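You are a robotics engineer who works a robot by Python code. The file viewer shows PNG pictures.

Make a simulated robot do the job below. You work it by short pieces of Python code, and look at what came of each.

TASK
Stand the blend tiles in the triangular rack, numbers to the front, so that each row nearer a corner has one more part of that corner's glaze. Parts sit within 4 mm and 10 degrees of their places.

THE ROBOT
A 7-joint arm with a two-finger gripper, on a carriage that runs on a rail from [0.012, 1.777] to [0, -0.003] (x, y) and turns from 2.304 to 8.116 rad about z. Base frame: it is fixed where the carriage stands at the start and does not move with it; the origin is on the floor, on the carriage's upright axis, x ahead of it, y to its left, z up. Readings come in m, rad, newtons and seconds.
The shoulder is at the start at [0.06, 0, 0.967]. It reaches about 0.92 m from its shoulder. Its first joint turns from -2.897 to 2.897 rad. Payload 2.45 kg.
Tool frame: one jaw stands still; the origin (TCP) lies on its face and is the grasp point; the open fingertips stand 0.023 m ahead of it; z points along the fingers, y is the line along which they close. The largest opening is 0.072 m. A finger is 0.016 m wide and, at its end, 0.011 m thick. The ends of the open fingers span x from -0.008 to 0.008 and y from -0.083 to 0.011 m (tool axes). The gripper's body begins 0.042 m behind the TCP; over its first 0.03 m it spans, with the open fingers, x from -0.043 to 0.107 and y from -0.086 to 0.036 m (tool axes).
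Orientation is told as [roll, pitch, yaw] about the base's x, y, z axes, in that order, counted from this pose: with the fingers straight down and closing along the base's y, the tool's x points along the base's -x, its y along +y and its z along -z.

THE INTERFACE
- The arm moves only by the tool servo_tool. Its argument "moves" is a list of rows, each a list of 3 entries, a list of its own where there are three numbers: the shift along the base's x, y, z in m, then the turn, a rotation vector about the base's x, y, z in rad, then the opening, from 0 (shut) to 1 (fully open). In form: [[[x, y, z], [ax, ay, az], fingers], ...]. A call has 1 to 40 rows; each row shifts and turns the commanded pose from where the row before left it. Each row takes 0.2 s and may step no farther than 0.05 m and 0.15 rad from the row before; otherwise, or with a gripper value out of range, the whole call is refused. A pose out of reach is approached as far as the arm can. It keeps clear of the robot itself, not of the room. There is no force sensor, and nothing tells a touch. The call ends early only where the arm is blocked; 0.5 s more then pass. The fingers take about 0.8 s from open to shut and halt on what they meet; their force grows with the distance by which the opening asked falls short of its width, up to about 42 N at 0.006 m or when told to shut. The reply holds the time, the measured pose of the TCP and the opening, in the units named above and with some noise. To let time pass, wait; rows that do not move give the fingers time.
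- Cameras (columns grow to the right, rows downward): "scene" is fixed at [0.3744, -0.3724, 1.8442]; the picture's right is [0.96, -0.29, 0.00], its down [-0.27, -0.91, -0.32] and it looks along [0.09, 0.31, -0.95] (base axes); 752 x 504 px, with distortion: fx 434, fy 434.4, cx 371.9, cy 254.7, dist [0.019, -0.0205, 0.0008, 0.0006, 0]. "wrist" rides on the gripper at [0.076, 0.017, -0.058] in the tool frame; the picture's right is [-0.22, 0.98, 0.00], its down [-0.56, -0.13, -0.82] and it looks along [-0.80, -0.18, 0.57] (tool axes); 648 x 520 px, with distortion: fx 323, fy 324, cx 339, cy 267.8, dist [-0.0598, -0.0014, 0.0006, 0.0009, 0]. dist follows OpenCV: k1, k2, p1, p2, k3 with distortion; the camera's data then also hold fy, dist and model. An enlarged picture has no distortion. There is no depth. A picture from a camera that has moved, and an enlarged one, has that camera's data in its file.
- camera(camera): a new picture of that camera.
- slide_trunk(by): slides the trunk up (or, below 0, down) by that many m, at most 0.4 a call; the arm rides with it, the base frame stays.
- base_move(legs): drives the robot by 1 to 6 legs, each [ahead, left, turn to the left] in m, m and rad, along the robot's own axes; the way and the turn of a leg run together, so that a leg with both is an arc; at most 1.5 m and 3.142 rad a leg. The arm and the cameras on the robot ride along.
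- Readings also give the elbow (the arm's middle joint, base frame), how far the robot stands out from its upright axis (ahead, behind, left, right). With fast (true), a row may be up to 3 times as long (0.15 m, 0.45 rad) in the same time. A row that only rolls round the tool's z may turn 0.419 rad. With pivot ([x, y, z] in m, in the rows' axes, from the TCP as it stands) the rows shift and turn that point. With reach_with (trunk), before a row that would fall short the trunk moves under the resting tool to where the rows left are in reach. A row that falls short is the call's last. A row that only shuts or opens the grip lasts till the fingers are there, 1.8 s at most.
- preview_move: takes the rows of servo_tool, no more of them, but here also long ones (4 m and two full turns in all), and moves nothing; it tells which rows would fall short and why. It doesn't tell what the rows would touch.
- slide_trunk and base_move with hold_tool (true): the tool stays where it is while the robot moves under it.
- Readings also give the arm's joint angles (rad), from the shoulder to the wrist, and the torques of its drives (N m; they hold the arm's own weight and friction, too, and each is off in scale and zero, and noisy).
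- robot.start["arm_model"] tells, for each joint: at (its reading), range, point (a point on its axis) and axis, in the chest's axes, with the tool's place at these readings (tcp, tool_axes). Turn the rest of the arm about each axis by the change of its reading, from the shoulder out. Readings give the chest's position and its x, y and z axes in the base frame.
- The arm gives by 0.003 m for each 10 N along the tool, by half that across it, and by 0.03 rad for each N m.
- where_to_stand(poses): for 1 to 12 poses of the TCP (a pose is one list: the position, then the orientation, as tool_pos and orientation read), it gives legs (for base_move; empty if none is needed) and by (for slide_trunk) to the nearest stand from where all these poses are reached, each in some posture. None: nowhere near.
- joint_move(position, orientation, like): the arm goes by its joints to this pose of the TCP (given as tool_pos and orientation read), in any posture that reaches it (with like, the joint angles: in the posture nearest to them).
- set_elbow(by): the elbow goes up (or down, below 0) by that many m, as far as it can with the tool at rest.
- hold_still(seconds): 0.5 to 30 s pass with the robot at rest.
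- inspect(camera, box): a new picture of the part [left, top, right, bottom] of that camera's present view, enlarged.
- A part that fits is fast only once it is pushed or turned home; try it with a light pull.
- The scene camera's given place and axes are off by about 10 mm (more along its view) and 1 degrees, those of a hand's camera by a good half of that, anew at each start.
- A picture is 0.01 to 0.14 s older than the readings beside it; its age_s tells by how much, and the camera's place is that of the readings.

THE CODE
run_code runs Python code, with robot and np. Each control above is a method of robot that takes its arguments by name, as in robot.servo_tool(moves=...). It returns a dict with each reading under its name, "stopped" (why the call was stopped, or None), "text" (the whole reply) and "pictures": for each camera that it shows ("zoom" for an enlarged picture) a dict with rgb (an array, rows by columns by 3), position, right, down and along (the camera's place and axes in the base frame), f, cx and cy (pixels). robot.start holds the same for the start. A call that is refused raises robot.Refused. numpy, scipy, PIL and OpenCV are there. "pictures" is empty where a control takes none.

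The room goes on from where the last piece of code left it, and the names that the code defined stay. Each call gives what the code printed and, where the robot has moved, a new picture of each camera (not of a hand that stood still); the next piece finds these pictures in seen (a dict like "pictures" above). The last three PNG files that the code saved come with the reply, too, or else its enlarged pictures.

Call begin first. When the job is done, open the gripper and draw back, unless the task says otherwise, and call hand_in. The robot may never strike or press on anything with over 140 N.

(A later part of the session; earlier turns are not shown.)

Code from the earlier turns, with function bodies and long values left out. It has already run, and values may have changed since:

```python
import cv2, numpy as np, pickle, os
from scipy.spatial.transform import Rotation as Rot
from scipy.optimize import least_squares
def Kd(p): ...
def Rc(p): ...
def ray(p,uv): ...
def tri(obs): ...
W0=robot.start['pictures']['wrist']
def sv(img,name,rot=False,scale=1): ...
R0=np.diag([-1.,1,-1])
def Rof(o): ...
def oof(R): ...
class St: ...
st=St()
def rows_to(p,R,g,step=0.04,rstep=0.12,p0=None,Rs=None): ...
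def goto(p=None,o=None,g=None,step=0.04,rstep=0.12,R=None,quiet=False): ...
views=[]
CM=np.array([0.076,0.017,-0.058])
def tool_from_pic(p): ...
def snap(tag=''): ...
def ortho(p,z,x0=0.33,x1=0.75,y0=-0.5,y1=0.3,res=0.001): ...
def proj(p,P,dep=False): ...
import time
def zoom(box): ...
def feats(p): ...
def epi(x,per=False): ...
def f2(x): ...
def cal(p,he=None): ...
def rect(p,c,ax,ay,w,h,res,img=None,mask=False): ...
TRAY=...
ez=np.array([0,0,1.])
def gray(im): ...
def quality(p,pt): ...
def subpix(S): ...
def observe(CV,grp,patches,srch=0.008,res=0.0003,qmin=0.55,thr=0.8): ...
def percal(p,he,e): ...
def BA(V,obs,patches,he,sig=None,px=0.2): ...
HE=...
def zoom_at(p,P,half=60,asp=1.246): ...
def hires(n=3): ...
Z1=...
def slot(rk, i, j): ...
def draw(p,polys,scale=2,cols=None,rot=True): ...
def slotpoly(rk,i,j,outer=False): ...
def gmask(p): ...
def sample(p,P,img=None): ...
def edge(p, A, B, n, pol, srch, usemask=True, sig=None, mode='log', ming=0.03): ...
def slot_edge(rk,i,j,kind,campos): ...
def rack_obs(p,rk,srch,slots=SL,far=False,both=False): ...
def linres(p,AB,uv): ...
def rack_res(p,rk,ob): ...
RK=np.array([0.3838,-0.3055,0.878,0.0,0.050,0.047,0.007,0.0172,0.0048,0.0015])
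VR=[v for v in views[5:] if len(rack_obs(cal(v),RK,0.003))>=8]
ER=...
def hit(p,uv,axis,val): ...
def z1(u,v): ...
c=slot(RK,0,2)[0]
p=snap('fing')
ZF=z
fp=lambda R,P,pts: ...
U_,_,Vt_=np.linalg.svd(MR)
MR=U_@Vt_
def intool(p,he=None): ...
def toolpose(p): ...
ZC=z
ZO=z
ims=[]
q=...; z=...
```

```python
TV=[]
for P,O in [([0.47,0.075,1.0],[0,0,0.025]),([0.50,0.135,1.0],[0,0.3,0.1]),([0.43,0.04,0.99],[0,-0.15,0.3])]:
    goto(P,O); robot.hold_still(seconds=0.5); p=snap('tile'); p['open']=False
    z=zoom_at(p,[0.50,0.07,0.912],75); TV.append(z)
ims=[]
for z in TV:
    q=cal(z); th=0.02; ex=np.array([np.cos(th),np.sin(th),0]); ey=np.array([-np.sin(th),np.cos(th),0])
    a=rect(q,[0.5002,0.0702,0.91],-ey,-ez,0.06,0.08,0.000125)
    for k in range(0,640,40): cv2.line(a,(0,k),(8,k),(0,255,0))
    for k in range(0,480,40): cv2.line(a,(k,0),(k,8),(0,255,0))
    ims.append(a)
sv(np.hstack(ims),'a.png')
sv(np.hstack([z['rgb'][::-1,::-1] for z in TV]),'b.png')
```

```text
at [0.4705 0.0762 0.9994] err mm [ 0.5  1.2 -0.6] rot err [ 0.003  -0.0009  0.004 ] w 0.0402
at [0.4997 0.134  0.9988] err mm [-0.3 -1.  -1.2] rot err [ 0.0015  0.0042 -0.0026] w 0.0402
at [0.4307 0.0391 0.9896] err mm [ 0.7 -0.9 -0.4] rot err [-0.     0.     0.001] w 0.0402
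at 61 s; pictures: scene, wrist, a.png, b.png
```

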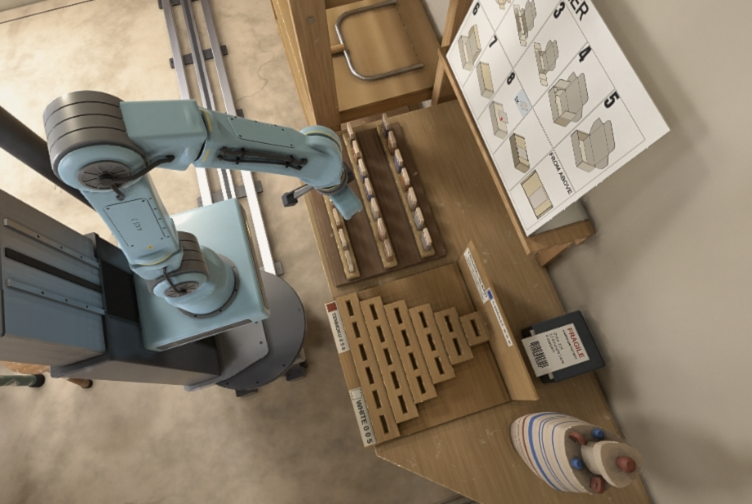

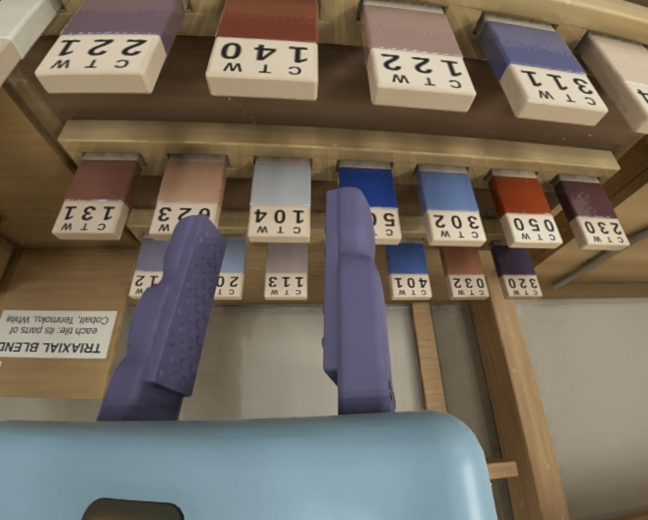

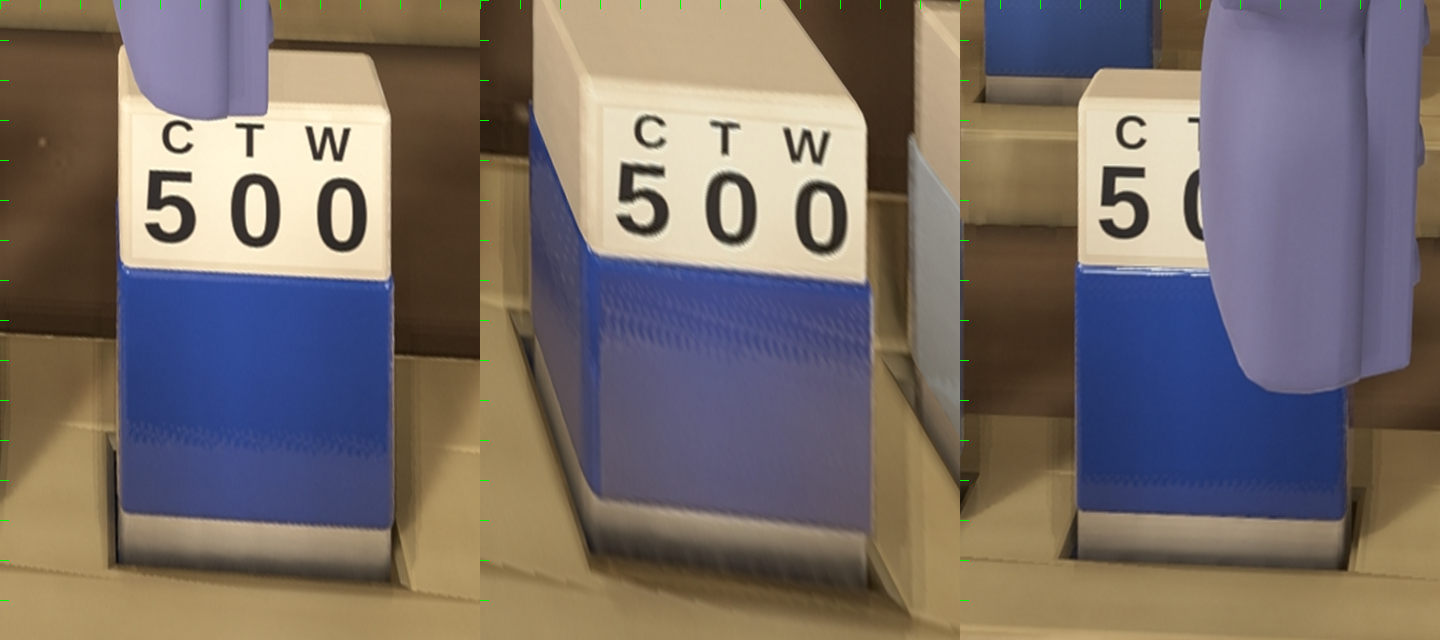

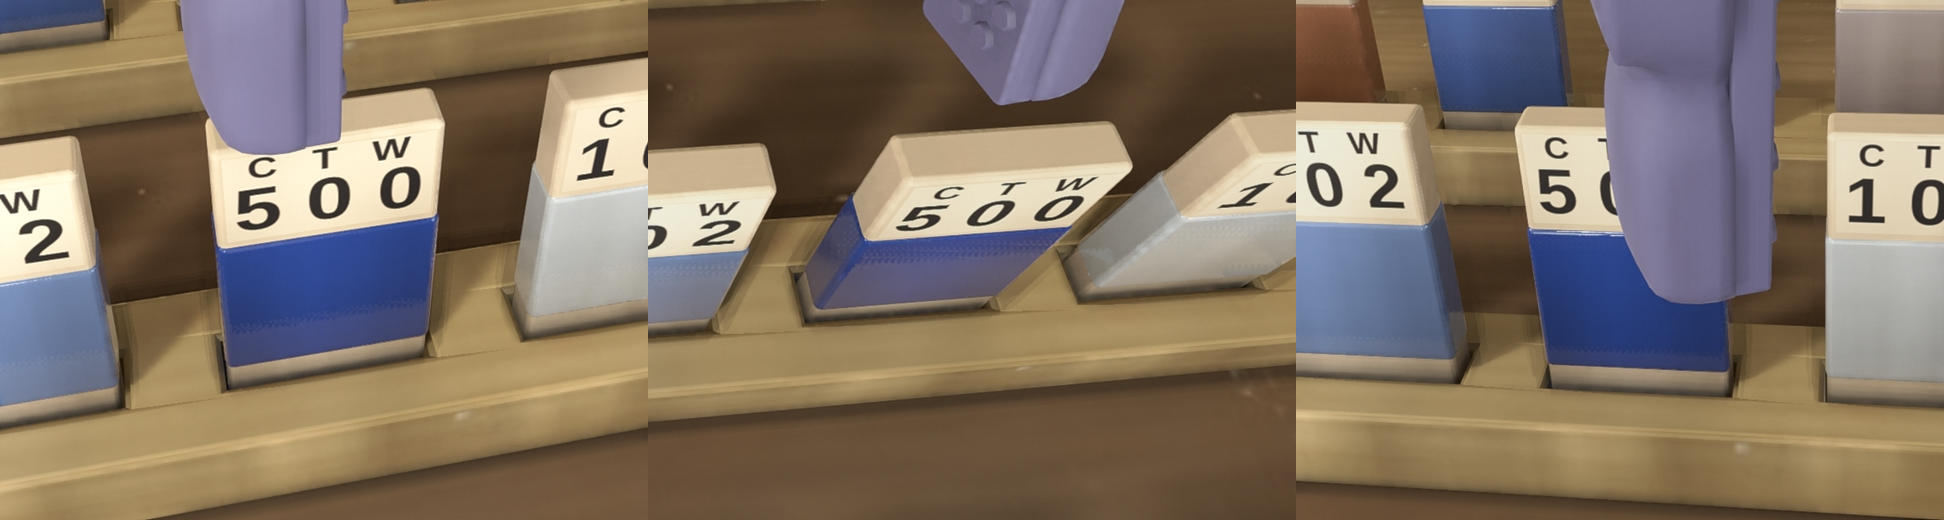

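```python
TD=dict(W=0.034,T=0.008,g1=0.0213,g2=0.052,H=0.070,r=0.0008,gl=0.00015)
def Rz(a): return Rot.from_rotvec([0,0,a]).as_matrix()
def tile_edges(c,R,cam,td,held=False):
    W,T,g1,g2,H,r,gl=[td[k] for k in('W','T','g1','g2','H','r','gl')]
    v=R.T@(cam-c); out={}
    def sil(name,A,B,outw):
        A=np.array(A,float);B=np.array(B,float); d=B-A; n=np.cross(d,v-(A+B)/2); n/=np.linalg.norm(n)
        if n@np.array(outw)<0: n=-n
        out[name]=(c+R@(A+r*n),c+R@(B+r*n),R@n)
    w=W/2-r;t=T/2-r
    xl=t if v[1]>W/2 else -t; xr=t if v[1]<-W/2 else -t
    segs=[(0.002,0.010,0),(0.011,0.019,0),(0.024,0.036,gl),(0.037,0.050,gl)]+([(0.054,0.061,0),(0.061,0.068,0)] if held else [])
    for k,(a,b,e) in enumerate(segs):
        sil('L%d'%k,[xl,w+e,-a],[xl,w+e,-b],[0,1,0]); sil('R%d'%k,[xr,-w-e,-a],[xr,-w-e,-b],[0,-1,0])
    for k,(a,b) in enumerate([(0.014,0.005),(0.004,-0.004),(-0.005,-0.014)]):
        sil('top%d'%k,[t,a,-r],[t,b,-r],[1,0,1])
        if held: sil('bot%d'%k,[-t,a,-H+r],[-t,b,-H+r],[-1,0,-1])
        out['g1%d'%k]=(c+R@[-T/2,a,-g1],c+R@[-T/2,b,-g1],R@[0,0,1.])
        out['g2%d'%k]=(c+R@[-T/2-gl,a,-g2],c+R@[-T/2-gl,b,-g2],R@[0,0,1.])
    return out
def fingermask(p,w):
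    # fingers projected into picture p (hull of boxes), from the tool frame
    q=intool(p); m=np.zeros(p['rgb'].shape[:2],np.uint8)
    for y0,y1 in[(0.0003,0.0148),(-w+0.0006,-w-0.0145)]:
        for za,zb,ex_ in[(0.0236,-0.003,0),(-0.003,-0.04,0.002)]:
            P=np.array([[x,y,z] for x in(-0.0092,0.0078) for y in(y0,y1+np.sign(y1)*ex_) for z in(za,zb)])
            cv2.fillConvexPoly(m,cv2.convexHull(proj(q,P).astype(np.int32)),1)
    if 'dist' in p: m[405:,:505]=1
    p['mask']=m; p['open']=False
GL={}  # glyph templates: name -> (local position, template)
def tile_obs(p,c,R,srch,td,held=False,glyph=True):
    E=tile_edges(c,R,p['position'],td,held); ob=[]
    for k,(A,B,n) in E.items():
        s_=srch
        if k[:2] in('g1','g2'):
            v=p['position']-(A+B)/2; s_=min(0.004,srch/np.linalg.norm(np.cross(v/np.linalg.norm(v),n)))
        e=edge(p,A,B,n,0,s_,ming=0.02)
        if e is not None: ob.append((k,e[0],e[1],e[2]))
    pts=[]
    if glyph:
        for k,(L,T_) in GL.items():
            res=0.0001; n=int(min(0.003,srch*2)/res)
            X=c+R@L; im,ok,m=None,None,None
            h,w=T_.shape
            I=rect(p,X,-R[:,1],-R[:,2],(w+2*n)*res,(h+2*n)*res,res)
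            if rect(p,X,-R[:,1],-R[:,2],w*res,h*res,res,img=gmask(p)).any(): continue
            d,mx=subpix(cv2.matchTemplate(gray(I),T_,cv2.TM_CCOEFF_NORMED))
            if mx<0.75: continue
            d=(d-n)*res; pts.append((k,proj(p,X-R[:,1]*d[0]-R[:,2]*d[1])[0],mx))
    return ob,pts
def tile_res(p,c,R,td,ob,held=False):
    E=tile_edges(c,R,p['position'],td,held); sc=np.linalg.norm(c-p['position'])/p['f']*1e3  # mm per px
    r_=[linres(p,[E[o[0]][:2] for o in ob[0]],[o[1] for o in ob[0]])*sc] if ob[0] else []
    r_+=[(proj(p,c+R@GL[o[0]][0])[0]-o[1])*sc for o in ob[1]]
    return np.concatenate(r_)
def tilepolys(c,R,td=TD):
    W,T,H=td['W']/2,td['T']/2,td['H']
    return [c+np.array(P)@R.T for P in([[-T,W,0],[-T,-W,0],[-T,-W,-H],[-T,W,-H]],[[-T,W,0],[T,W,0],[T,-W,0],[-T,-W,0]],[[-T,W,0],[T,W,0],[T,W,-H],[-T,W,-H]],[[-T,W,-td['g1']],[-T,-W,-td['g1']],[-T,-W,-td['g2']],[-T,W,-td['g2']]])]
for z in TV: fingermask(z,0.0402)
x=np.r_[0.5042,0.0682,0.9372,0,0,-0.019,TD['W'],TD['T'],TD['g1'],TD['g2'],np.zeros(18)]
def unp(x):
    td=dict(TD); td.update(W=x[6],T=x[7],g1=x[8],g2=x[9]); return x[:3],Rot.from_rotvec(x[3:6]).as_matrix(),td,[percal(z,HE,e) for z,e in zip(TV,x[10:].reshape(-1,6))]
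for srch in[0.002,0.001,0.0006]:
    c,R,td,Q=unp(x); OB=[tile_obs(q,c,R,srch,td) for q in Q]
    def f(x):
        c,R,td,Q=unp(x); return np.concatenate([tile_res(q,c,R,td,ob)/0.05 for q,ob in zip(Q,OB)]+[(x[10:].reshape(-1,6)/np.repeat([0.0015,0.0006],3)).ravel()])
    s=least_squares(f,x,loss='cauchy',x_scale=0.001,max_nfev=30); x=s.x
    print(x[:10]*1e3,[len(o[0]) for o in OB],np.median(np.abs(s.fun[:-18]))*0.05)
print(x[10:].reshape(-1,6)*1e3)
c,R,td,Q=unp(x)
for q,ob in zip(Q,OB): print({o[0]:round(r_,2) for o,r_ in zip(ob[0],tile_res(q,c,R,td,ob))})
sv(np.hstack([draw(q,tilepolys(c,R,td),1) for q in Q]),'a.png')
sv(np.hstack([rect(q,c+R@[-td['T']/2,0,-0.012],-R[:,1],-R[:,2],0.04,0.03,0.0001) for q in Q]),'b.png')
```

```text
[502.9291  68.77   937.072    3.3349  16.1272 -17.8668  33.4304   7.5212  20.3024  49.8283] [12, 15, 8] 0.007567683426046511
[502.886   68.9734 937.056    3.6921  16.4951 -18.1216  33.3057   7.5816  20.1712  49.6856] [12, 16, 8] 0.011703983692277715
[502.8709  68.974  937.0111   3.8793  16.7256 -18.1002  33.2685   7.6097  20.0964  49.5942] [12, 17, 8] 0.010587791095981167
[[ 4.7668 -0.2605  0.3535 -0.0532 -0.0084 -0.6712]
 [-0.6432  8.9679 -0.1898  0.1743 -0.1802  0.2242]
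 [ 0.0418  0.0058  0.0481 -0.1117  0.1913  0.1045]]
{'R0': np.float64(-0.01), 'R1': np.float64(-0.08), 'L2': np.float64(-0.18), 'R2': np.float64(0.07), 'L3': np.float64(0.01), 'R3': np.float64(0.01), 'g10': np.float64(0.03), 'g20': np.float64(0.01), 'g11': np.float64(0.0), 'g21': np.float64(-0.01), 'g12': np.float64(-0.01), 'g22': np.float64(-0.01)}
{'L0': np.float64(0.02), 'R0': np.float64(-0.0), 'L1': np.float64(0.01), 'R1': np.float64(-0.1), 'L2': np.float64(-0.31), 'R2': np.float64(0.05), 'L3': np.float64(-0.08), 'R3': np.float64(-0.0), 'top0': np.float64(-0.01), 'g10': np.float64(-0.01), 'g20': np.float64(0.01), 'top1': np.float64(-0.0), 'g11': np.float64(-0.0), 'g21': np.float64(0.0), 'top2': np.float64(0.02), 'g12': np.float64(-0.0), 'g22': np.float64(-0.01)}
{'L0': np.float64(0.0), 'L1': np.float64(0.08), 'L2': np.float64(-0.06), 'L3': np.float64(0.0), 'g10': np.float64(-0.36), 'g20': np.float64(-0.01), 'g21': np.float64(0.01), 'g22': np.float64(0.01)}
at 61 s; pictures: a.png, b.png
```

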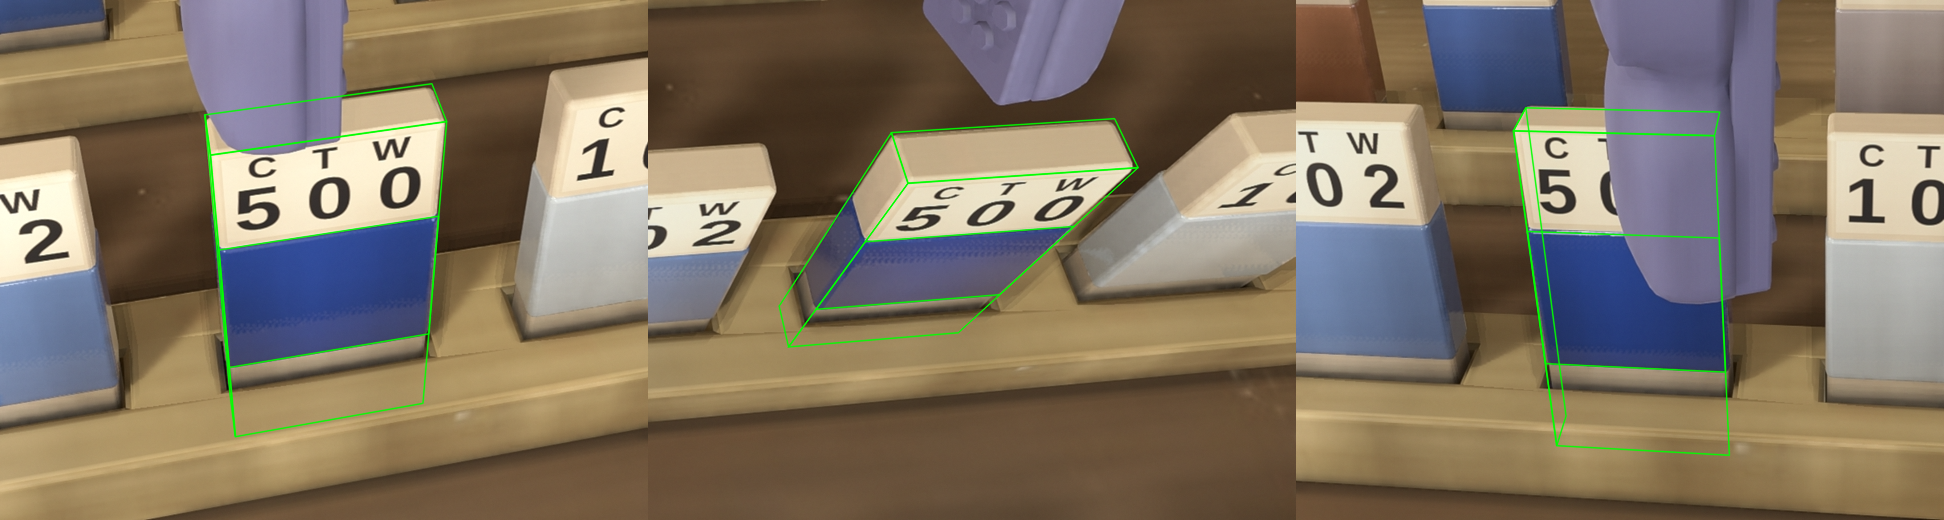

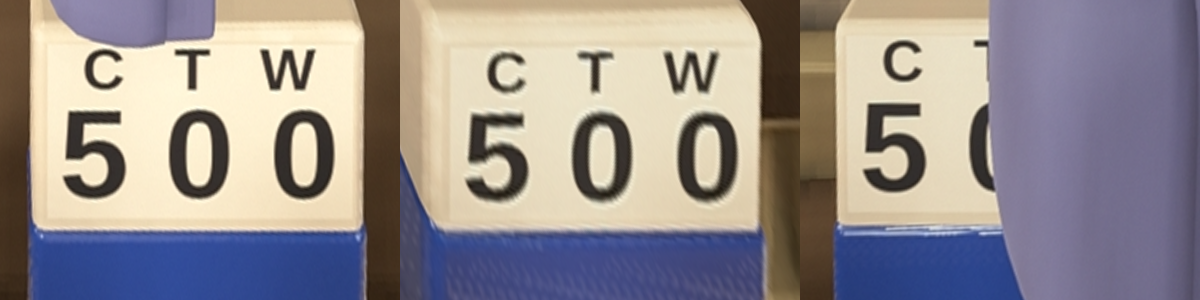

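```python
def tray_guess(i,j,th=-0.019):
    return np.array([0.5035,0.0685,0.937])+Rz(th)@[0.09*(i-1),0.052*(3-j),0],Rz(th)
goto(g=0.8)
DS=[]
for P,O in [([0.45,0.09,0.985],[0,-0.1,0]),([0.50,0.087,0.975],[0,0,0]),([0.47,0.16,1.0],[0.2,0.15,-0.3]),([0.48,0.02,1.0],[-0.2,0.2,0.6]),([0.55,0.02,0.99],[0,0,0.2]),([0.56,0.14,1.0],[0,0.3,-0.4]),([0.40,0.14,0.99],[0,0.1,0]),([0.38,0.0,0.98],[0.2,-0.1,0.3]),([0.42,-0.04,1.0],[-0.1,0.3,0.7])]:
    goto(P,O); robot.hold_still(seconds=0.5); p=snap('tile'); p['open']=False; fingermask(p,0.0576)
    q=cal(p); cand=[]
    for i in range(3):
        for j in range(7):
            c,R=tray_guess(i,j); pts=c+np.array([[0,.017,0],[0,-.017,0],[0,.017,-.05],[0,-.017,-.05]])
            uv,zz=proj(q,pts,True); v=q['position']-c
            if (zz>0.03).all() and (uv>8).all() and (uv[:,0]<640).all() and (uv[:,1]<400).all() and -v[0]/np.linalg.norm(v)>0.4 and np.linalg.norm(v)<0.24:
                occ=p['mask'][uv[:,1].astype(int),uv[:,0].astype(int)].sum()
                cand.append((np.linalg.norm(v)+0.03*occ,i,j,uv))
    cand.sort(key=lambda a:a[0]); zs=[]
    for _,i,j,uv in cand[:6]:
        half=max(np.ptp(uv[:,1])/2+16,np.ptp(uv[:,0])/2/1.246+16,44)
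        c,R=tray_guess(i,j); z=zoom_at(p,c+[0,0,-0.022],half); fingermask(z,0.0576); zs.append((i,j,z))
    DS.append(zs)
ims=[cv2.resize(draw(cal(z),tilepolys(*tray_guess(i,j)),1),(216,173),interpolation=cv2.INTER_AREA) for zs in DS for i,j,z in zs]
while len(ims)%8: ims.append(ims[0]*0)
sv(np.vstack([np.hstack(ims[i:i+8]) for i in range(0,len(ims),8)]),'a.png')
```

```text
at [0.4305 0.039  0.9899] err mm [ 0.5 -1.  -0.1] rot err [0.0006 0.0012 0.0011] w 0.058
at [0.4512 0.0901 0.9855] err mm [1.2 0.1 0.5] rot err [ 0.001  -0.002  -0.0009] w 0.058
at [0.4986 0.0848 0.9756] err mm [-1.4 -2.2  0.6] rot err [0.    0.003 0.   ] w 0.058
at [0.4699 0.1584 0.9992] err mm [-0.1 -1.6 -0.8] rot err [-0.0018 -0.0026 -0.0019] w 0.058
at [0.4797 0.0192 1.0004] err mm [-0.3 -0.8  0.4] rot err [ 0.0022  0.0003 -0.0054] w 0.058
at [0.5499 0.0177 0.9898] err mm [-0.1 -2.3 -0.2] rot err [ 0.0016 -0.0027 -0.002 ] w 0.058
at [0.5607 0.1366 1.0003] err mm [ 0.7 -3.4  0.3] rot err [-0.0024 -0.0033 -0.0027] w 0.058
at [0.4022 0.1388 0.9902] err mm [ 2.2 -1.2  0.2] rot err [-0.001  -0.002  -0.0029] w 0.058
at [ 0.3816 -0.0026  0.9798] err mm [ 1.6 -2.6 -0.2] rot err [ 0.006   0.0008 -0.0014] w 0.058
at [ 0.4211 -0.0415  1.0008] err mm [ 1.1 -1.5  0.8] rot err [ 0.0023  0.0032 -0.0052] w 0.058
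at 78 s; pictures: scene, wrist, a.png
```

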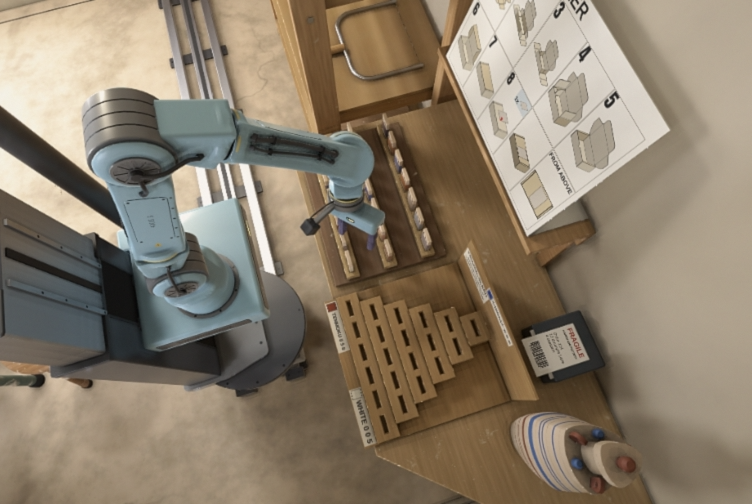

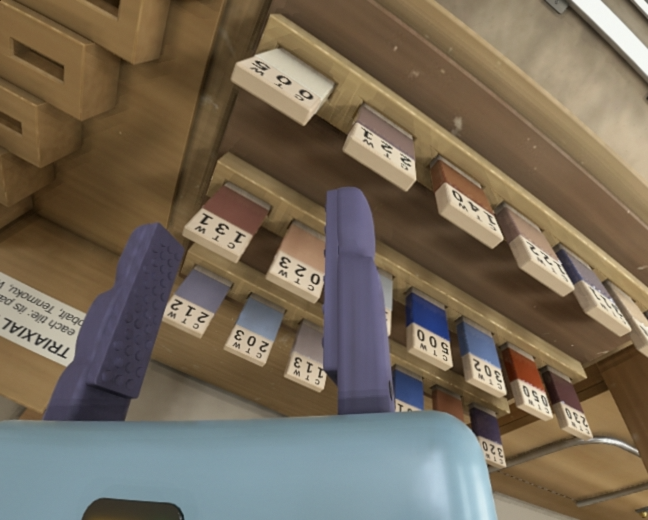

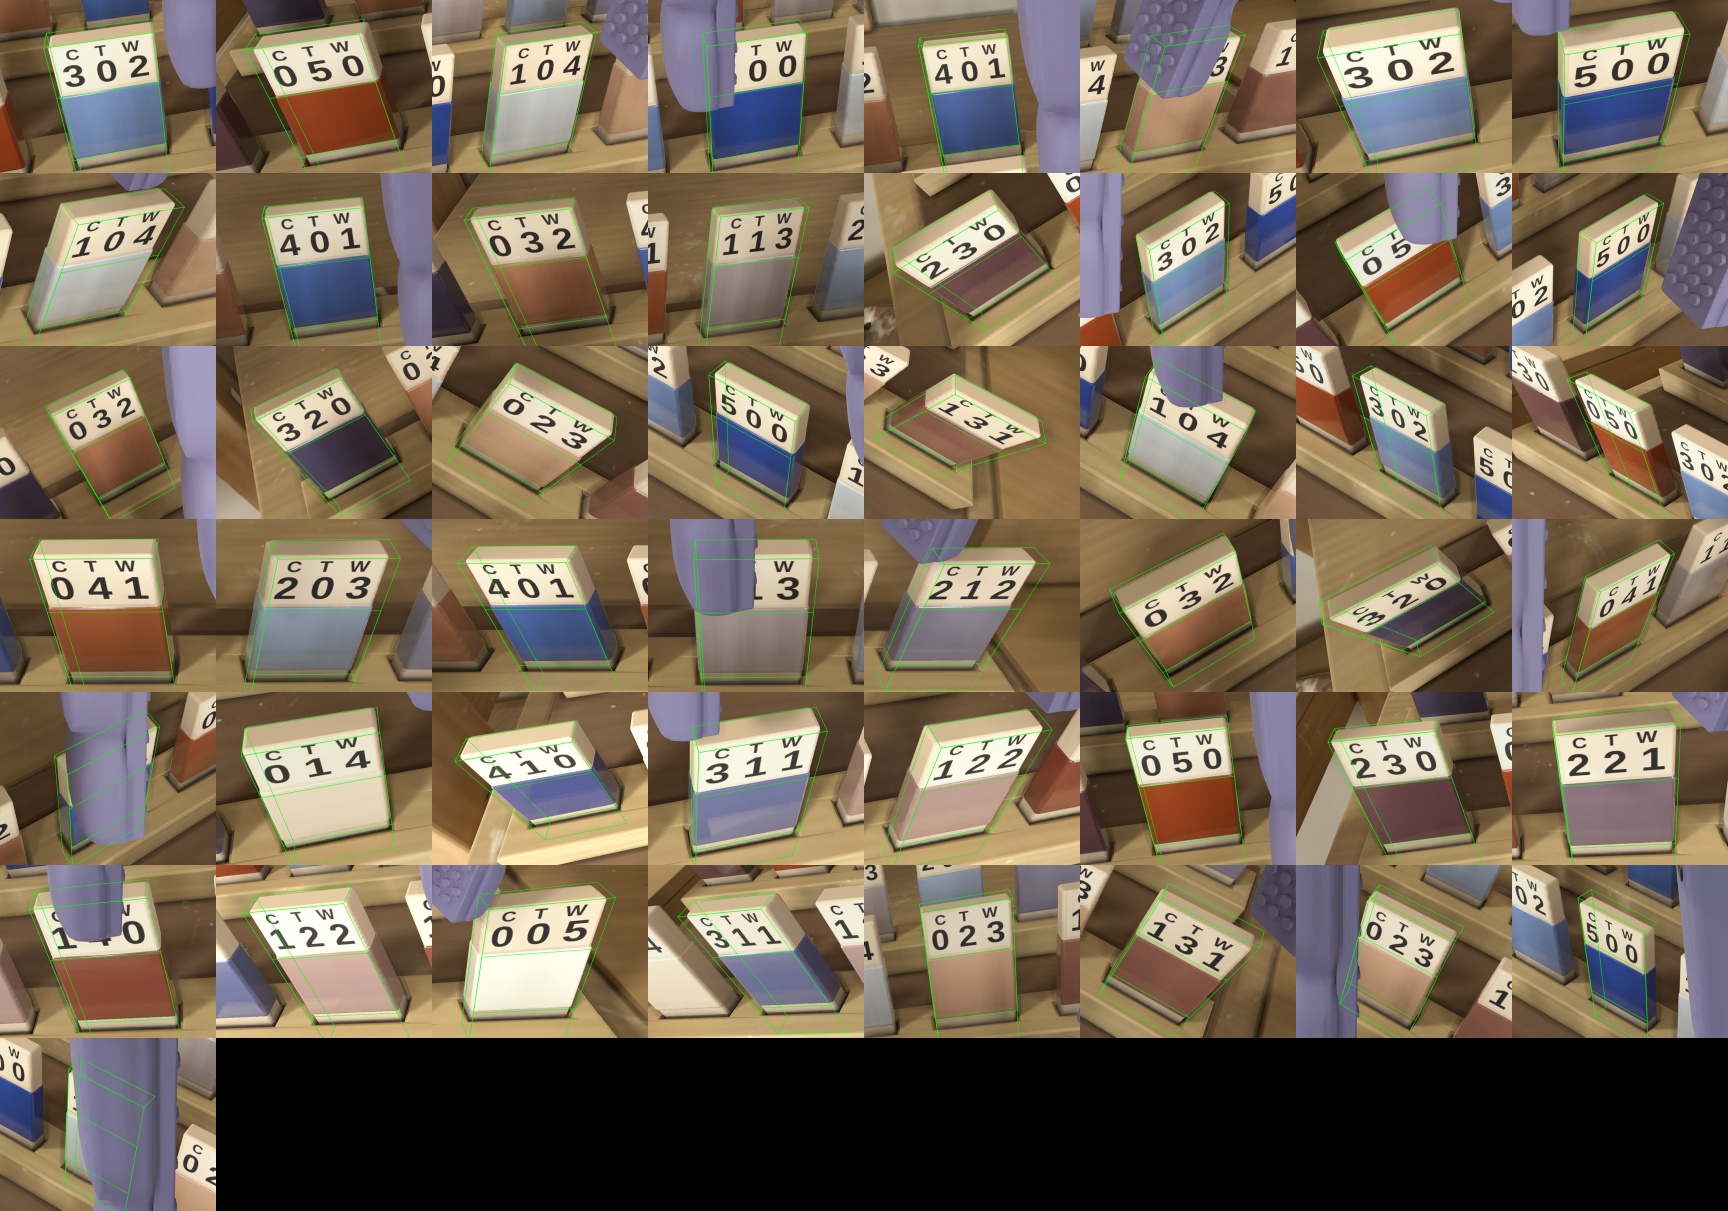

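```python
TD.update(W=0.0333,T=0.0078,g1=0.0205,g2=0.0505)
def fit_tile(p,c0,R0_,srchs=(0.0025,0.001,0.0006),sigp=(0.003,0.003,0.003),sigr=(0.01,0.01,0.02),held=False,td=None,verbose=False):
    td=TD if td is None else td
    x=np.zeros(6); sg=np.r_[sigp,sigr]
    piv=np.array([0,0,-0.008]) if held else np.array([0,0,-0.03])
    def un(x):
        R=R0_@Rot.from_rotvec(x[3:]).as_matrix(); return c0+R0_@(x[:3]+piv)-R@piv,R
    for srch in srchs:
        ob=tile_obs(p,*un(x),srch,td,held)
        if len(ob[0])+len(ob[1])<4: return None
        fs=1 if srch<0.0015 else 5
        s=least_squares(lambda x:np.r_[tile_res(p,*un(x),td,ob,held)/0.06/fs,x/sg],x,loss='cauchy' if fs==1 else 'soft_l1',x_scale=0.001,max_nfev=30); x=s.x
    c,R=un(x); res=tile_res(p,c,R,td,ob,held)
    if verbose: print({o[0]:round(float(r_),2) for o,r_ in zip(ob[0],res)},[(o[0],round(float(o[2]),2)) for o in ob[1]],res[len(ob[0]):].round(2))
    return dict(c=c,R=R,x=x,res=res,ob=ob,inl=int((np.abs(res)<0.15).sum()),n=len(res))
i,j,z=DS[0][0]; q=cal(z); ft=fit_tile(q,*tray_guess(i,j),sigr=(0.002,0.002,0.005),verbose=True); print(ft['x'])
c,R=ft['c'],ft['R']; GL.clear()
for k,y in[('C',0.0096),('T',0.0005),('W',-0.0090)]:
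    L=np.array([-TD['T']/2,y,-0.0042]); GL[k]=(L,gray(rect(q,c+R@L,-R[:,1],-R[:,2],0.0074,0.0058,0.0001)))
sv(np.hstack([np.pad(GL[k][1],2) for k in GL]).astype(np.uint8),'a.png',False,3)
ALL=[[(1,3,z)] for z in TV]+DS
FT={}
for a,zs in enumerate(ALL):
    for i,j,z in zs:
        ft=fit_tile(cal(z),*tray_guess(i,j),sigr=(0.003,0.003,0.005))
        if ft is not None: print(a,TRAY[i][j],(ft['x']*1e3).round(1),ft['inl'],ft['n']); FT[a,i,j]=ft
```

```text
{'L0': 0.0, 'R0': -0.01, 'L1': -0.01, 'R1': 0.01, 'L2': -0.21, 'R2': 0.12, 'L3': -0.21, 'R3': 0.18, 'top0': -0.05, 'g10': -0.34, 'g20': 0.03, 'top1': 0.01, 'g11': 0.4, 'g21': 0.01, 'top2': -0.01, 'g12': 0.35, 'g22': -0.0} [] []
[-0.0006 -0.0009 -0.0003 -0.0004 -0.0029  0.0014]
0 500 [-1.1 -0.2  1.5 -1.5  4.8 -1.1] 10 14
1 500 [ 0.4  0.6  0.1 -0.3 -1.8  0.1] 15 23
2 500 [-0.9  0.4  0.5  8.2  0.9  2.4] 9 10
3 302 [-0.6 -1.  -0.3 -0.9 -3.2  1. ] 17 23
3 050 [-0.3 -1.7 -0.4 -2.9 -2.  -3.5] 18 23
3 104 [-1.6  1.1  0.3 -0.1 -1.3  1. ] 13 22
3 500 [ 0.3 -0.7 -1.3 -5.8  4.9 -0.6] 13 15
3 401 [-2.  -1.1 -0.3 -0.1 -2.   1.1] 15 19
3 023 [-2.5  3.3  1.6 -0.4  0.8 -2.5] 7 7
4 302 [ 0.8 -0.7  0.6 -2.3 -2.1 -0.4] 20 23
4 500 [ 0.6  0.5  1.   2.8 -5.3  3.1] 15 21
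4 104 [ 0.7  1.5  1.   1.  -7.4  2.2] 17 21
4 401 [-0.6 -0.5  0.5 -0.  -3.8  1.5] 17 23
4 032 [-0.4 -1.2  0.4 -1.5 -0.1 -0.4] 17 23
4 113 [-0.5  1.1  0.4 -1.  -1.3  0.1] 16 23
5 230 [ 0.6 -1.   1.  -3.1 -1.8 -1. ] 17 23
5 302 [-0.1  1.   1.9 -0.3 -4.5 -1.4] 16 23
5 050 [-0.3 -0.1  2.3 -0.2 -6.6  0. ] 10 12
5 500 [-0.   1.9  1.6  0.9 -4.1  1. ] 17 23
5 032 [-1.   0.   1.1  8.1 -3.5  7.4] 18 22
5 320 [-0.4 -0.9  0.7  1.1 -0.3  2.5] 17 20
6 023 [ 0.   0.9  1.7  1.7 -4.3  1. ] 16 23
6 500 [ 0.7 -1.   0.6 -2.6 -0.8 -2.1] 17 23
6 131 [ 0.1  1.9  1.6  0.6 -5.8  1.3] 13 23
6 104 [ 0.1 -0.2  1.8  0.3 -7.5 -0. ] 11 14
6 302 [ 0.6 -1.7  0.8  0.7 -0.7  0.6] 14 23
6 050 [ 0.2 -3.5  1.4 -4.4 -5.3 -1.5] 16 23
7 041 [ 1.   0.2 -0.3 -2.6 -0.9 -1.8] 18 23
7 203 [ 1.   1.9 -0.6  6.5  0.3  5. ] 17 23
7 401 [ 1.6  0.  -0.9  2.3  1.6  3.7] 16 23
7 113 [ 1.   0.9 -0.5 -2.6  0.9 -1.6] 10 12
7 212 [ 0.6  2.7 -0.1 -2.4 -2.4 -3.3] 13 20
8 032 [-0.8 -0.7  0.8  0.2 -1.2  1.2] 16 23
8 320 [-0.4 -1.5 -0.1 -1.8 -0.5 -0.1] 12 23
8 041 [-0.7  1.4  0.7  1.  -1.4  2.6] 16 23
9 014 [ 0.3  0.1  1.  -2.4 -4.4 -1. ] 21 23
9 410 [ 0.4 -0.6  0.7 -1.1 -0.6 -1.6] 17 23
9 311 [-0.1  1.2  1.5  0.8 -3.9  1. ] 16 21
9 122 [-0.2  2.4  1.6  2.1 -4.   1.3] 16 23
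9 050 [-1.   0.3  0.6  4.8 -1.3  8.7] 20 23
9 230 [-0.6 -0.5  0.2 -2.8 -0.6 -0.8] 20 23
10 221 [-0.2  0.6 -0.1  3.8 -1.9  2.5] 17 23
10 140 [-0.7 -0.5  0.8 -0.1  0.4 -1.7] 11 14
10 122 [ 0.4 -0.7 -0.7  1.8  2.3  2.8] 16 23
10 005 [ 0.1  0.8 -0.3 -4.9 -2.5 -3.7] 13 20
10 311 [ 0.2 -1.9 -0.3 -0.4 -0.9  0.4] 11 23
10 023 [-1.9  0.4 -0.1  3.2 -1.6  4.2] 18 23
11 131 [-1.4  1.2 -1.6 -4.7 -0.9 -1.9] 16 23
11 023 [-1.6  0.5 -1.4 -4.1 -0.5 -1.2] 14 17
11 500 [-1.2 -0.7 -1.6 -2.8 -1.8 -1.1] 18 23
at 78 s; pictures: a.png
```

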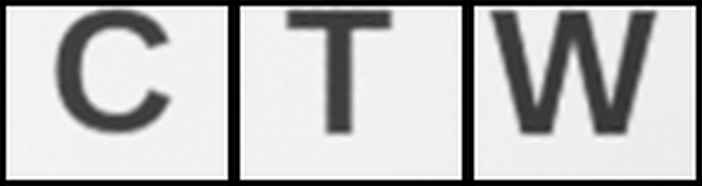

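```python
i,j,z=DS[0][0]; q=cal(z); ft=FT[3,i,j]; c,R=ft['c'],ft['R']
for k,y in[('C',0.0096),('T',0.0008),('W',-0.0087)]:
    L=np.array([-TD['T']/2,y,-0.0036]); GL[k]=(L,gray(rect(q,c+R@L,-R[:,1],-R[:,2],0.0074,0.0054,0.0001)))
keys=list(FT); tiles=sorted({k[1:] for k in keys}); nV=len(ALL)
Zs={(a,i,j):z for a,zs in enumerate(ALL) for i,j,z in zs}
OBS={k:tile_obs(cal(Zs[k]),FT[k]['c'],FT[k]['R'],0.0007,TD) for k in keys}
x=np.r_[HE,0.5033,0.0687,0.9375,-0.019,0.09,0.0513,TD['W'],TD['T'],TD['g1'],TD['g2'],TD['gl'],np.array([GL[k][0][1:] for k in 'CTW']).ravel(),np.zeros(nV*6),np.zeros(len(tiles)*3)]
def unp(x):
    td=dict(TD); td.update(W=x[12],T=x[13],g1=x[14],g2=x[15],gl=x[16])
    for n,k in enumerate('CTW'): GL[k]=(np.r_[-x[13]/2-0.0001,x[17+2*n:19+2*n]],GL[k][1])
    E=x[23:23+nV*6].reshape(-1,6); D=x[23+nV*6:].reshape(-1,3)
    P={t:(x[6:9]+Rz(x[9])@[x[10]*(t[0]-1)+d[0],x[11]*(3-t[1])+d[1],0],Rz(x[9]+d[2])) for t,d in zip(tiles,D)}
    return td,E,D,P
def f(x):
    td,E,D,P=unp(x)
    out=[tile_res(percal(Zs[k],x[:6],E[k[0]]),*P[k[1:]],td,OBS[k])/sgm for k in keys]
    q=intool(ZC,x[:6]); a=hit(q,z1(527,678),2,0.023)
    return np.concatenate(out+[(E/np.repeat([0.0015,0.0006],3)).ravel(),(D/[0.0003,0.0003,0.005]).ravel()])
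from scipy.sparse import lil_matrix
t0=time.time()
for sgm in [0.5,0.06,0.05]:
    n=len(f(x)); S=lil_matrix((n,len(x))); S[:,:23]=1; r0=0
    for k in keys:
        m=len(OBS[k][0])+2*len(OBS[k][1]); S[r0:r0+m,23+6*k[0]:29+6*k[0]]=1; t=23+nV*6+3*tiles.index(k[1:]); S[r0:r0+m,t:t+3]=1; r0+=m
    for a in range(n-r0): S[r0+a,23+a]=1
    from scipy.optimize._numdiff import approx_derivative
    jac=lambda x:approx_derivative(f,x,method='2-point',abs_step=1e-7,sparsity=S.tocsr()).toarray()
    s=least_squares(f,x,jac,loss='soft_l1',x_scale=0.001,max_nfev=8); x=s.x
    print(time.time()-t0,x[:23]*1e3,np.median(np.abs(s.fun[:r0]))*sgm)
    td,E,D,P=unp(x)
    if sgm==0.06: OBS={k:tile_obs(percal(Zs[k],x[:6],E[k[0]]),*P[k[1:]],0.0005,td) for k in keys}
print('sd',np.sqrt(np.diag(np.linalg.inv(s.jac.T@s.jac)))[:23]*1e3)
print(E*1e3); print(np.c_[np.array(tiles),D*1e3]); XJ=x.copy()
from collections import defaultdict
dd=defaultdict(list)
for k in keys:
    for o,r_ in zip(OBS[k][0],tile_res(percal(Zs[k],x[:6],E[k[0]]),*P[k[1:]],td,OBS[k])): dd[o[0]].append(r_)
print({k:(round(float(np.median(v)),2),round(float(np.std(v)),2)) for k,v in dd.items()})
```

```text
16.799619674682617 [ -4.2378   5.7404   5.9949   2.6082  -2.5546   4.2488 503.9322  68.4476 936.654  -19.0813  89.742   51.8011  33.6567   7.8315  20.4865  50.7547   0.3857
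   9.6698  -3.6104   0.7491  -3.5956  -8.8727  -3.5747] 0.06980962278569101
33.96153712272644 [ -4.1345   5.9558   6.0121   2.6272  -2.5975   4.1185 503.8905  68.5017 936.5717 -19.1528  89.6063  51.8596  33.6361   7.9295  20.2783  50.665    0.4013
   9.6707  -3.5502   0.7489  -3.5305  -8.8809  -3.5093] 0.03924035960291361
55.72600841522217 [ -3.7553   6.0422   6.0055   2.6292  -2.5585   4.1407 503.8801  68.48   936.5343 -19.1684  89.5733  51.8524  33.6408   7.9381  20.23    50.6754   0.3995
   9.6762  -3.5487   0.7446  -3.5128  -8.8838  -3.5131] 0.031197972021103
sd [0.548  1.7965 1.5248 0.9533 0.9652 1.7994 0.9325 0.853  1.2904 2.3255 0.432  0.2493 0.1588 0.0403 0.0974 0.2428 0.009  0.0469 0.025  0.0102 0.0247 0.0435
 0.025 ]
[[ 0.0919 -0.1026  0.0696  0.3952  0.4508  0.0942]
 [ 0.0301  0.1241 -0.0502 -0.1373  0.4263  0.3958]
 [-0.0725 -0.0339 -0.0732  0.1985 -0.349  -0.0992]
 [-0.2939 -0.187   0.9314  0.3755  0.4269  0.4088]
 [-0.1128  0.0675 -0.6139 -0.5433  0.1401 -0.4945]
 [-0.5321  0.3444  0.6935 -0.3519 -0.2002 -0.7169]
 [ 0.5916  0.4518 -0.5716 -0.5839  0.3851 -0.5334]
 [-0.2471  0.1461  0.2112 -1.4153 -0.5785  0.3783]
 [ 0.1249  0.098  -0.3153  0.0802  0.081   0.1103]
 [ 0.3048 -0.062  -0.1337  0.3423 -0.7325 -0.5173]
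 [ 0.2461 -0.0717  0.0835  0.3683  0.4742  0.3235]
 [ 0.0284 -0.2556 -0.114   0.7385 -0.3826  1.4875]]
[[ 0.      0.      0.1174  0.1223 -0.0748]
 [ 0.      1.      0.0645  0.0923 -0.0051]
 [ 0.      2.      0.0797  0.046   0.0194]
 [ 0.      3.      0.0339  0.0037 -0.0079]
 [ 0.      4.     -0.0366 -0.0236 -0.0118]
 [ 0.      5.     -0.0422  0.0135 -0.0066]
 [ 0.      6.     -0.0133 -0.0946  0.0098]
 [ 1.      0.      0.0413 -0.0347 -0.0162]
 [ 1.      1.      0.0624 -0.0162 -0.019 ]
 [ 1.      2.      0.0115 -0.0431  0.0193]
 [ 1.      3.     -0.0031 -0.0467  0.1031]
 [ 1.      4.      0.0243 -0.0911  0.0122]
 [ 1.      5.     -0.0843 -0.0846 -0.0298]
 [ 1.      6.     -0.111  -0.1278  0.0166]
 [ 2.      0.      0.0416 -0.1071 -0.0358]
 [ 2.      1.      0.0537 -0.0234  0.0071]
 [ 2.      2.      0.0724 -0.0433 -0.025 ]
 [ 2.      3.      0.0632  0.0716  0.0324]
 [ 2.      4.     -0.0246  0.1054  0.0255]
 [ 2.      5.     -0.098   0.1214  0.0069]
 [ 2.      6.     -0.1128  0.1502  0.0144]]
{'R0': (-0.01, 0.1), 'R1': (-0.02, 0.09), 'L2': (-0.01, 0.1), 'R2': (-0.01, 0.11), 'L3': (-0.02, 0.11), 'R3': (0.04, 0.07), 'g10': (0.0, 0.13), 'g20': (0.01, 0.06), 'g11': (0.0, 0.15), 'g21': (0.01, 0.06), 'g12': (0.01, 0.09), 'g22': (0.0, 0.07), 'L0': (0.01, 0.1), 'L1': (0.01, 0.09), 'top0': (0.0, 0.14), 'top1': (0.01, 0.11), 'top2': (0.01, 0.09)}
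at 78 s; pictures: none, as the robot has not moved
```

```python
td,E,D,P=unp(XJ); TD.update(td); HE=XJ[:6].copy(); TR=XJ[6:12].copy()
q=intool(ZF); print('cam',q['position'],'fixed',hit(q,z1(367,638),2,0.023),'mov',hit(q,z1(897,545),2,0.023),hit(q,z1(797,418),2,0.023))
WHERE={TRAY[i][j]:(i,j) for i in range(3) for j in range(7)}
def tray_pose(name):
    i,j=WHERE[name]; return TR[:3]+Rz(TR[3])@[TR[4]*(i-1),TR[5]*(3-j),0],Rz(TR[3])
YP=0.0006   # fixed pad face in the measured tool frame
XP=-0.0004
HW=TD['W']/2
def nudge(d,g=None,step=0.01,w=None):
    R=None if w is None else Rot.from_rotvec(w).as_matrix()@st.R
    r=goto(st.p+np.array(d),g=g,step=step,quiet=True,R=R); return r
def look_tile(c,R,held=False,**kw):
    p=dict(robot.camera(camera='wrist')['pictures']['wrist'])
    if c is None:
        tp,tR=toolpose(p); c,R=tp+tR@kw['rel'][0],tR@kw['rel'][1]
    kw.pop('rel',None)
    L=0.074 if held else 0.056
    uv=proj(cal(p),c+np.array([[x,y,z] for x in(-.004,.004) for y in(-.017,.017) for z in(0,-L)])@R.T)
    half=max(np.ptp(uv[:,1])/2+18,np.ptp(uv[:,0])/2/1.246+18,44); m=(uv.max(0)+uv.min(0))/2
    l=int(np.clip(m[0]-half*1.246,0,648-2*half*1.246)); t=int(np.clip(m[1]-half,0,520-2*half))
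    z=zoom([l,t,l+int(2*half*1.246),t+int(2*half)]); fingermask(z,st.last['gripper_width'])
    q=cal(z); ft=fit_tile(q,c,R,held=held,**kw)
    tp,tR=toolpose(z); ft.update(tp=tp,tR=tR,q=q,ct=tR.T@(ft['c']-tp),Rt=tR.T@ft['R'],p=p)
    return ft
def show(ft,name='a.png',extra=[]): sv(draw(ft['q'],tilepolys(ft['c'],ft['R'])+extra,1.5),name)
GAP=0.0023; DEPTH=0.016; GOPEN=(0.034+2*GAP)/0.072; ZT=1.07
def servo_tile(name,want,tol=0.0003,n=3,zfix=True):
    c,R=tray_pose(name)
    for k in range(n+1):
        ft=look_tile(c,R,sigr=(0.004,0.004,0.008))
        e=ft['tR']@(ft['ct']-want)
        print('  tile',name,'in tool',(ft['ct']*1e3).round(2),'err',(e*1e3).round(2),'rot',Rot.from_matrix(ft['R']@(ft['tR']@R0).T).as_rotvec().round(4),'inl',ft['inl'],ft['n'])
        assert ft['inl']>=9 and np.abs(e).max()<0.006,'bad tile fit'
        if (abs(e[1])<tol and abs(e[0])<0.0008 and abs(e[2])<0.001) or k==n: break
        nudge(e)
    return ft,e
def hover_pick(name):
    c,R=tray_pose(name); Rt=R@R0
    want=np.array([XP,YP-GAP-HW,0.023+0.007])
    P=c-Rt@want
    if st.p[2]<1.0: goto([st.p[0],st.p[1],1.02],quiet=True)
    goto([P[0],P[1],max(1.02,min(st.p[2],1.05))],R=Rt,g=GOPEN,quiet=True)
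    goto(P,step=0.025,quiet=True)
    return servo_tile(name,want)
ft,e=hover_pick('140'); show(ft)
```

```text
cam [ 0.0735  0.0191 -0.0535] fixed [0.0072 0.0011 0.023 ] mov [ 0.0072 -0.0416  0.023 ] [-0.0088 -0.0418  0.023 ]
  tile 140 in tool [  1.46 -16.59  30.26] err [-1.82  1.97 -0.25] rot [-0.0017 -0.0063 -0.001 ] inl 21 21
  tile 140 in tool [ -0.33 -18.34  30.23] err [-0.07  0.18 -0.23] rot [-0.0012 -0.0059 -0.0006] inl 22 22
at 81 s; pictures: scene, wrist, a.png
```

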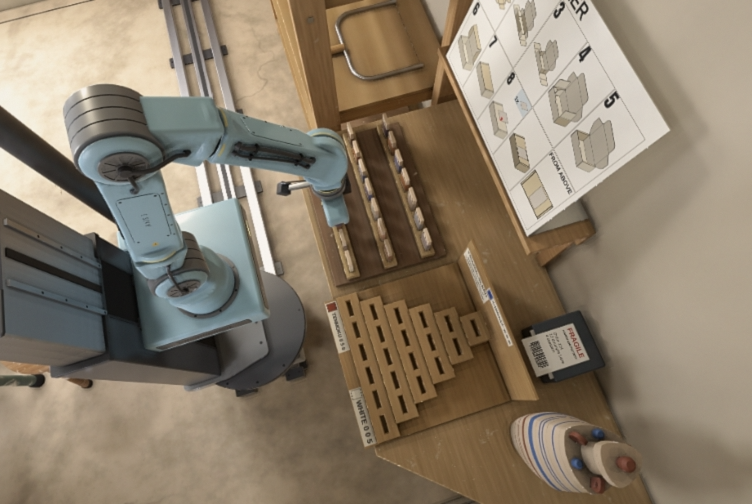

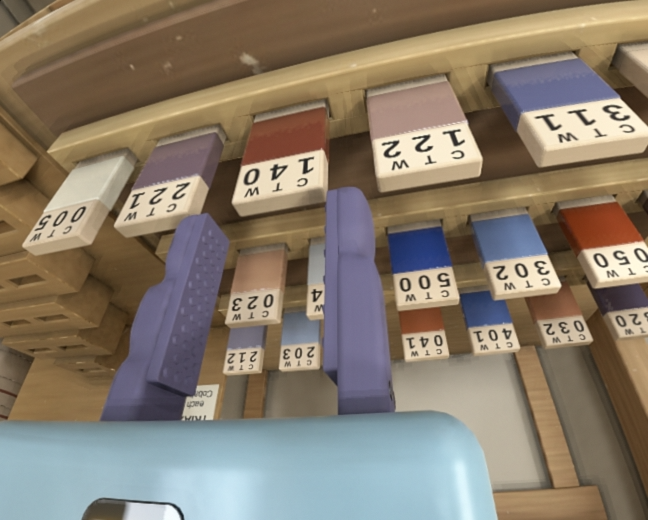

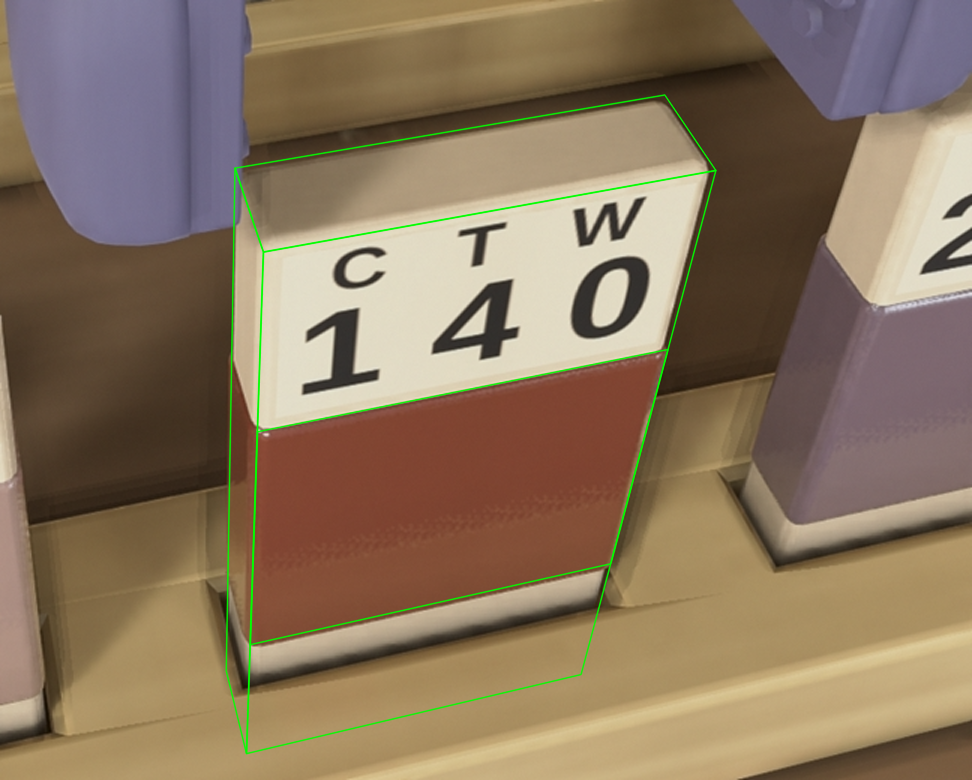

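```python
YP=0.0001; GAP=0.0018; GOPEN=0.0376/0.072
goto(g=GOPEN,quiet=True); robot.hold_still(seconds=0.6); r=goto()
nudge([0,0,-0.011],step=0.006)
ft,e=servo_tile('140',np.array([XP,YP-GAP-HW,0.023-0.004]),n=1)
nudge([0,0,-0.012],step=0.006)
ft,e=servo_tile('140',np.array([XP,YP-GAP-HW,0.023-DEPTH]),n=0); show(ft); print(st.last['text'])
z=zoom([150,130,420,300]); sv(z['rgb'],'b.png',True,1.5)
```

```text
at [0.412  0.0373 0.9693] err mm [ 0.5 -1.5  3. ] rot err [-0.001   0.002   0.0002] w 0.0377
  tile 140 in tool [ -0.45 -18.7   18.1 ] err [ 0.05 -0.18  0.9 ] rot [ 0.0004 -0.0057 -0.0009] inl 19 20
  tile 140 in tool [ -1.08 -18.79   7.1 ] err [ 0.68 -0.28 -0.1 ] rot [-0.0004 -0.0036 -0.0031] inl 16 16
t: 84.9
tool_pos: [0.411, 0.0376, 0.9444]
orientation: [-0.001, 0.002, -0.019]
gripper_width: 0.0377
joint angles: [-0.178, 0.211, -0.082, 2.26, -0.175, 0.784, -0.11]
joint torques: [-0.45, -9.13, 0.04, -5.85, -0.18, -0.28, 0.07]
elbow: [0.1803, 0.0201, 1.3569]
joints allow a turn about the tool's z of: [5.585, -3.665]
trunk travel left (down, up): [-0.45, 0.14]
robot x, y, heading: [0.0012, 0.0011, 0.003]
stands out: [0.467, 0.228, 1.988, 0.218]
chest position: [0.001, -0.0002, 0.9665]
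chest axes: [[1.0, 0.0, 0.0001], [0.0, 1.0, 0.0], [-0.0001, 0.0, 1.0]]
at 85 s; pictures: scene, wrist, a.png, b.png
```

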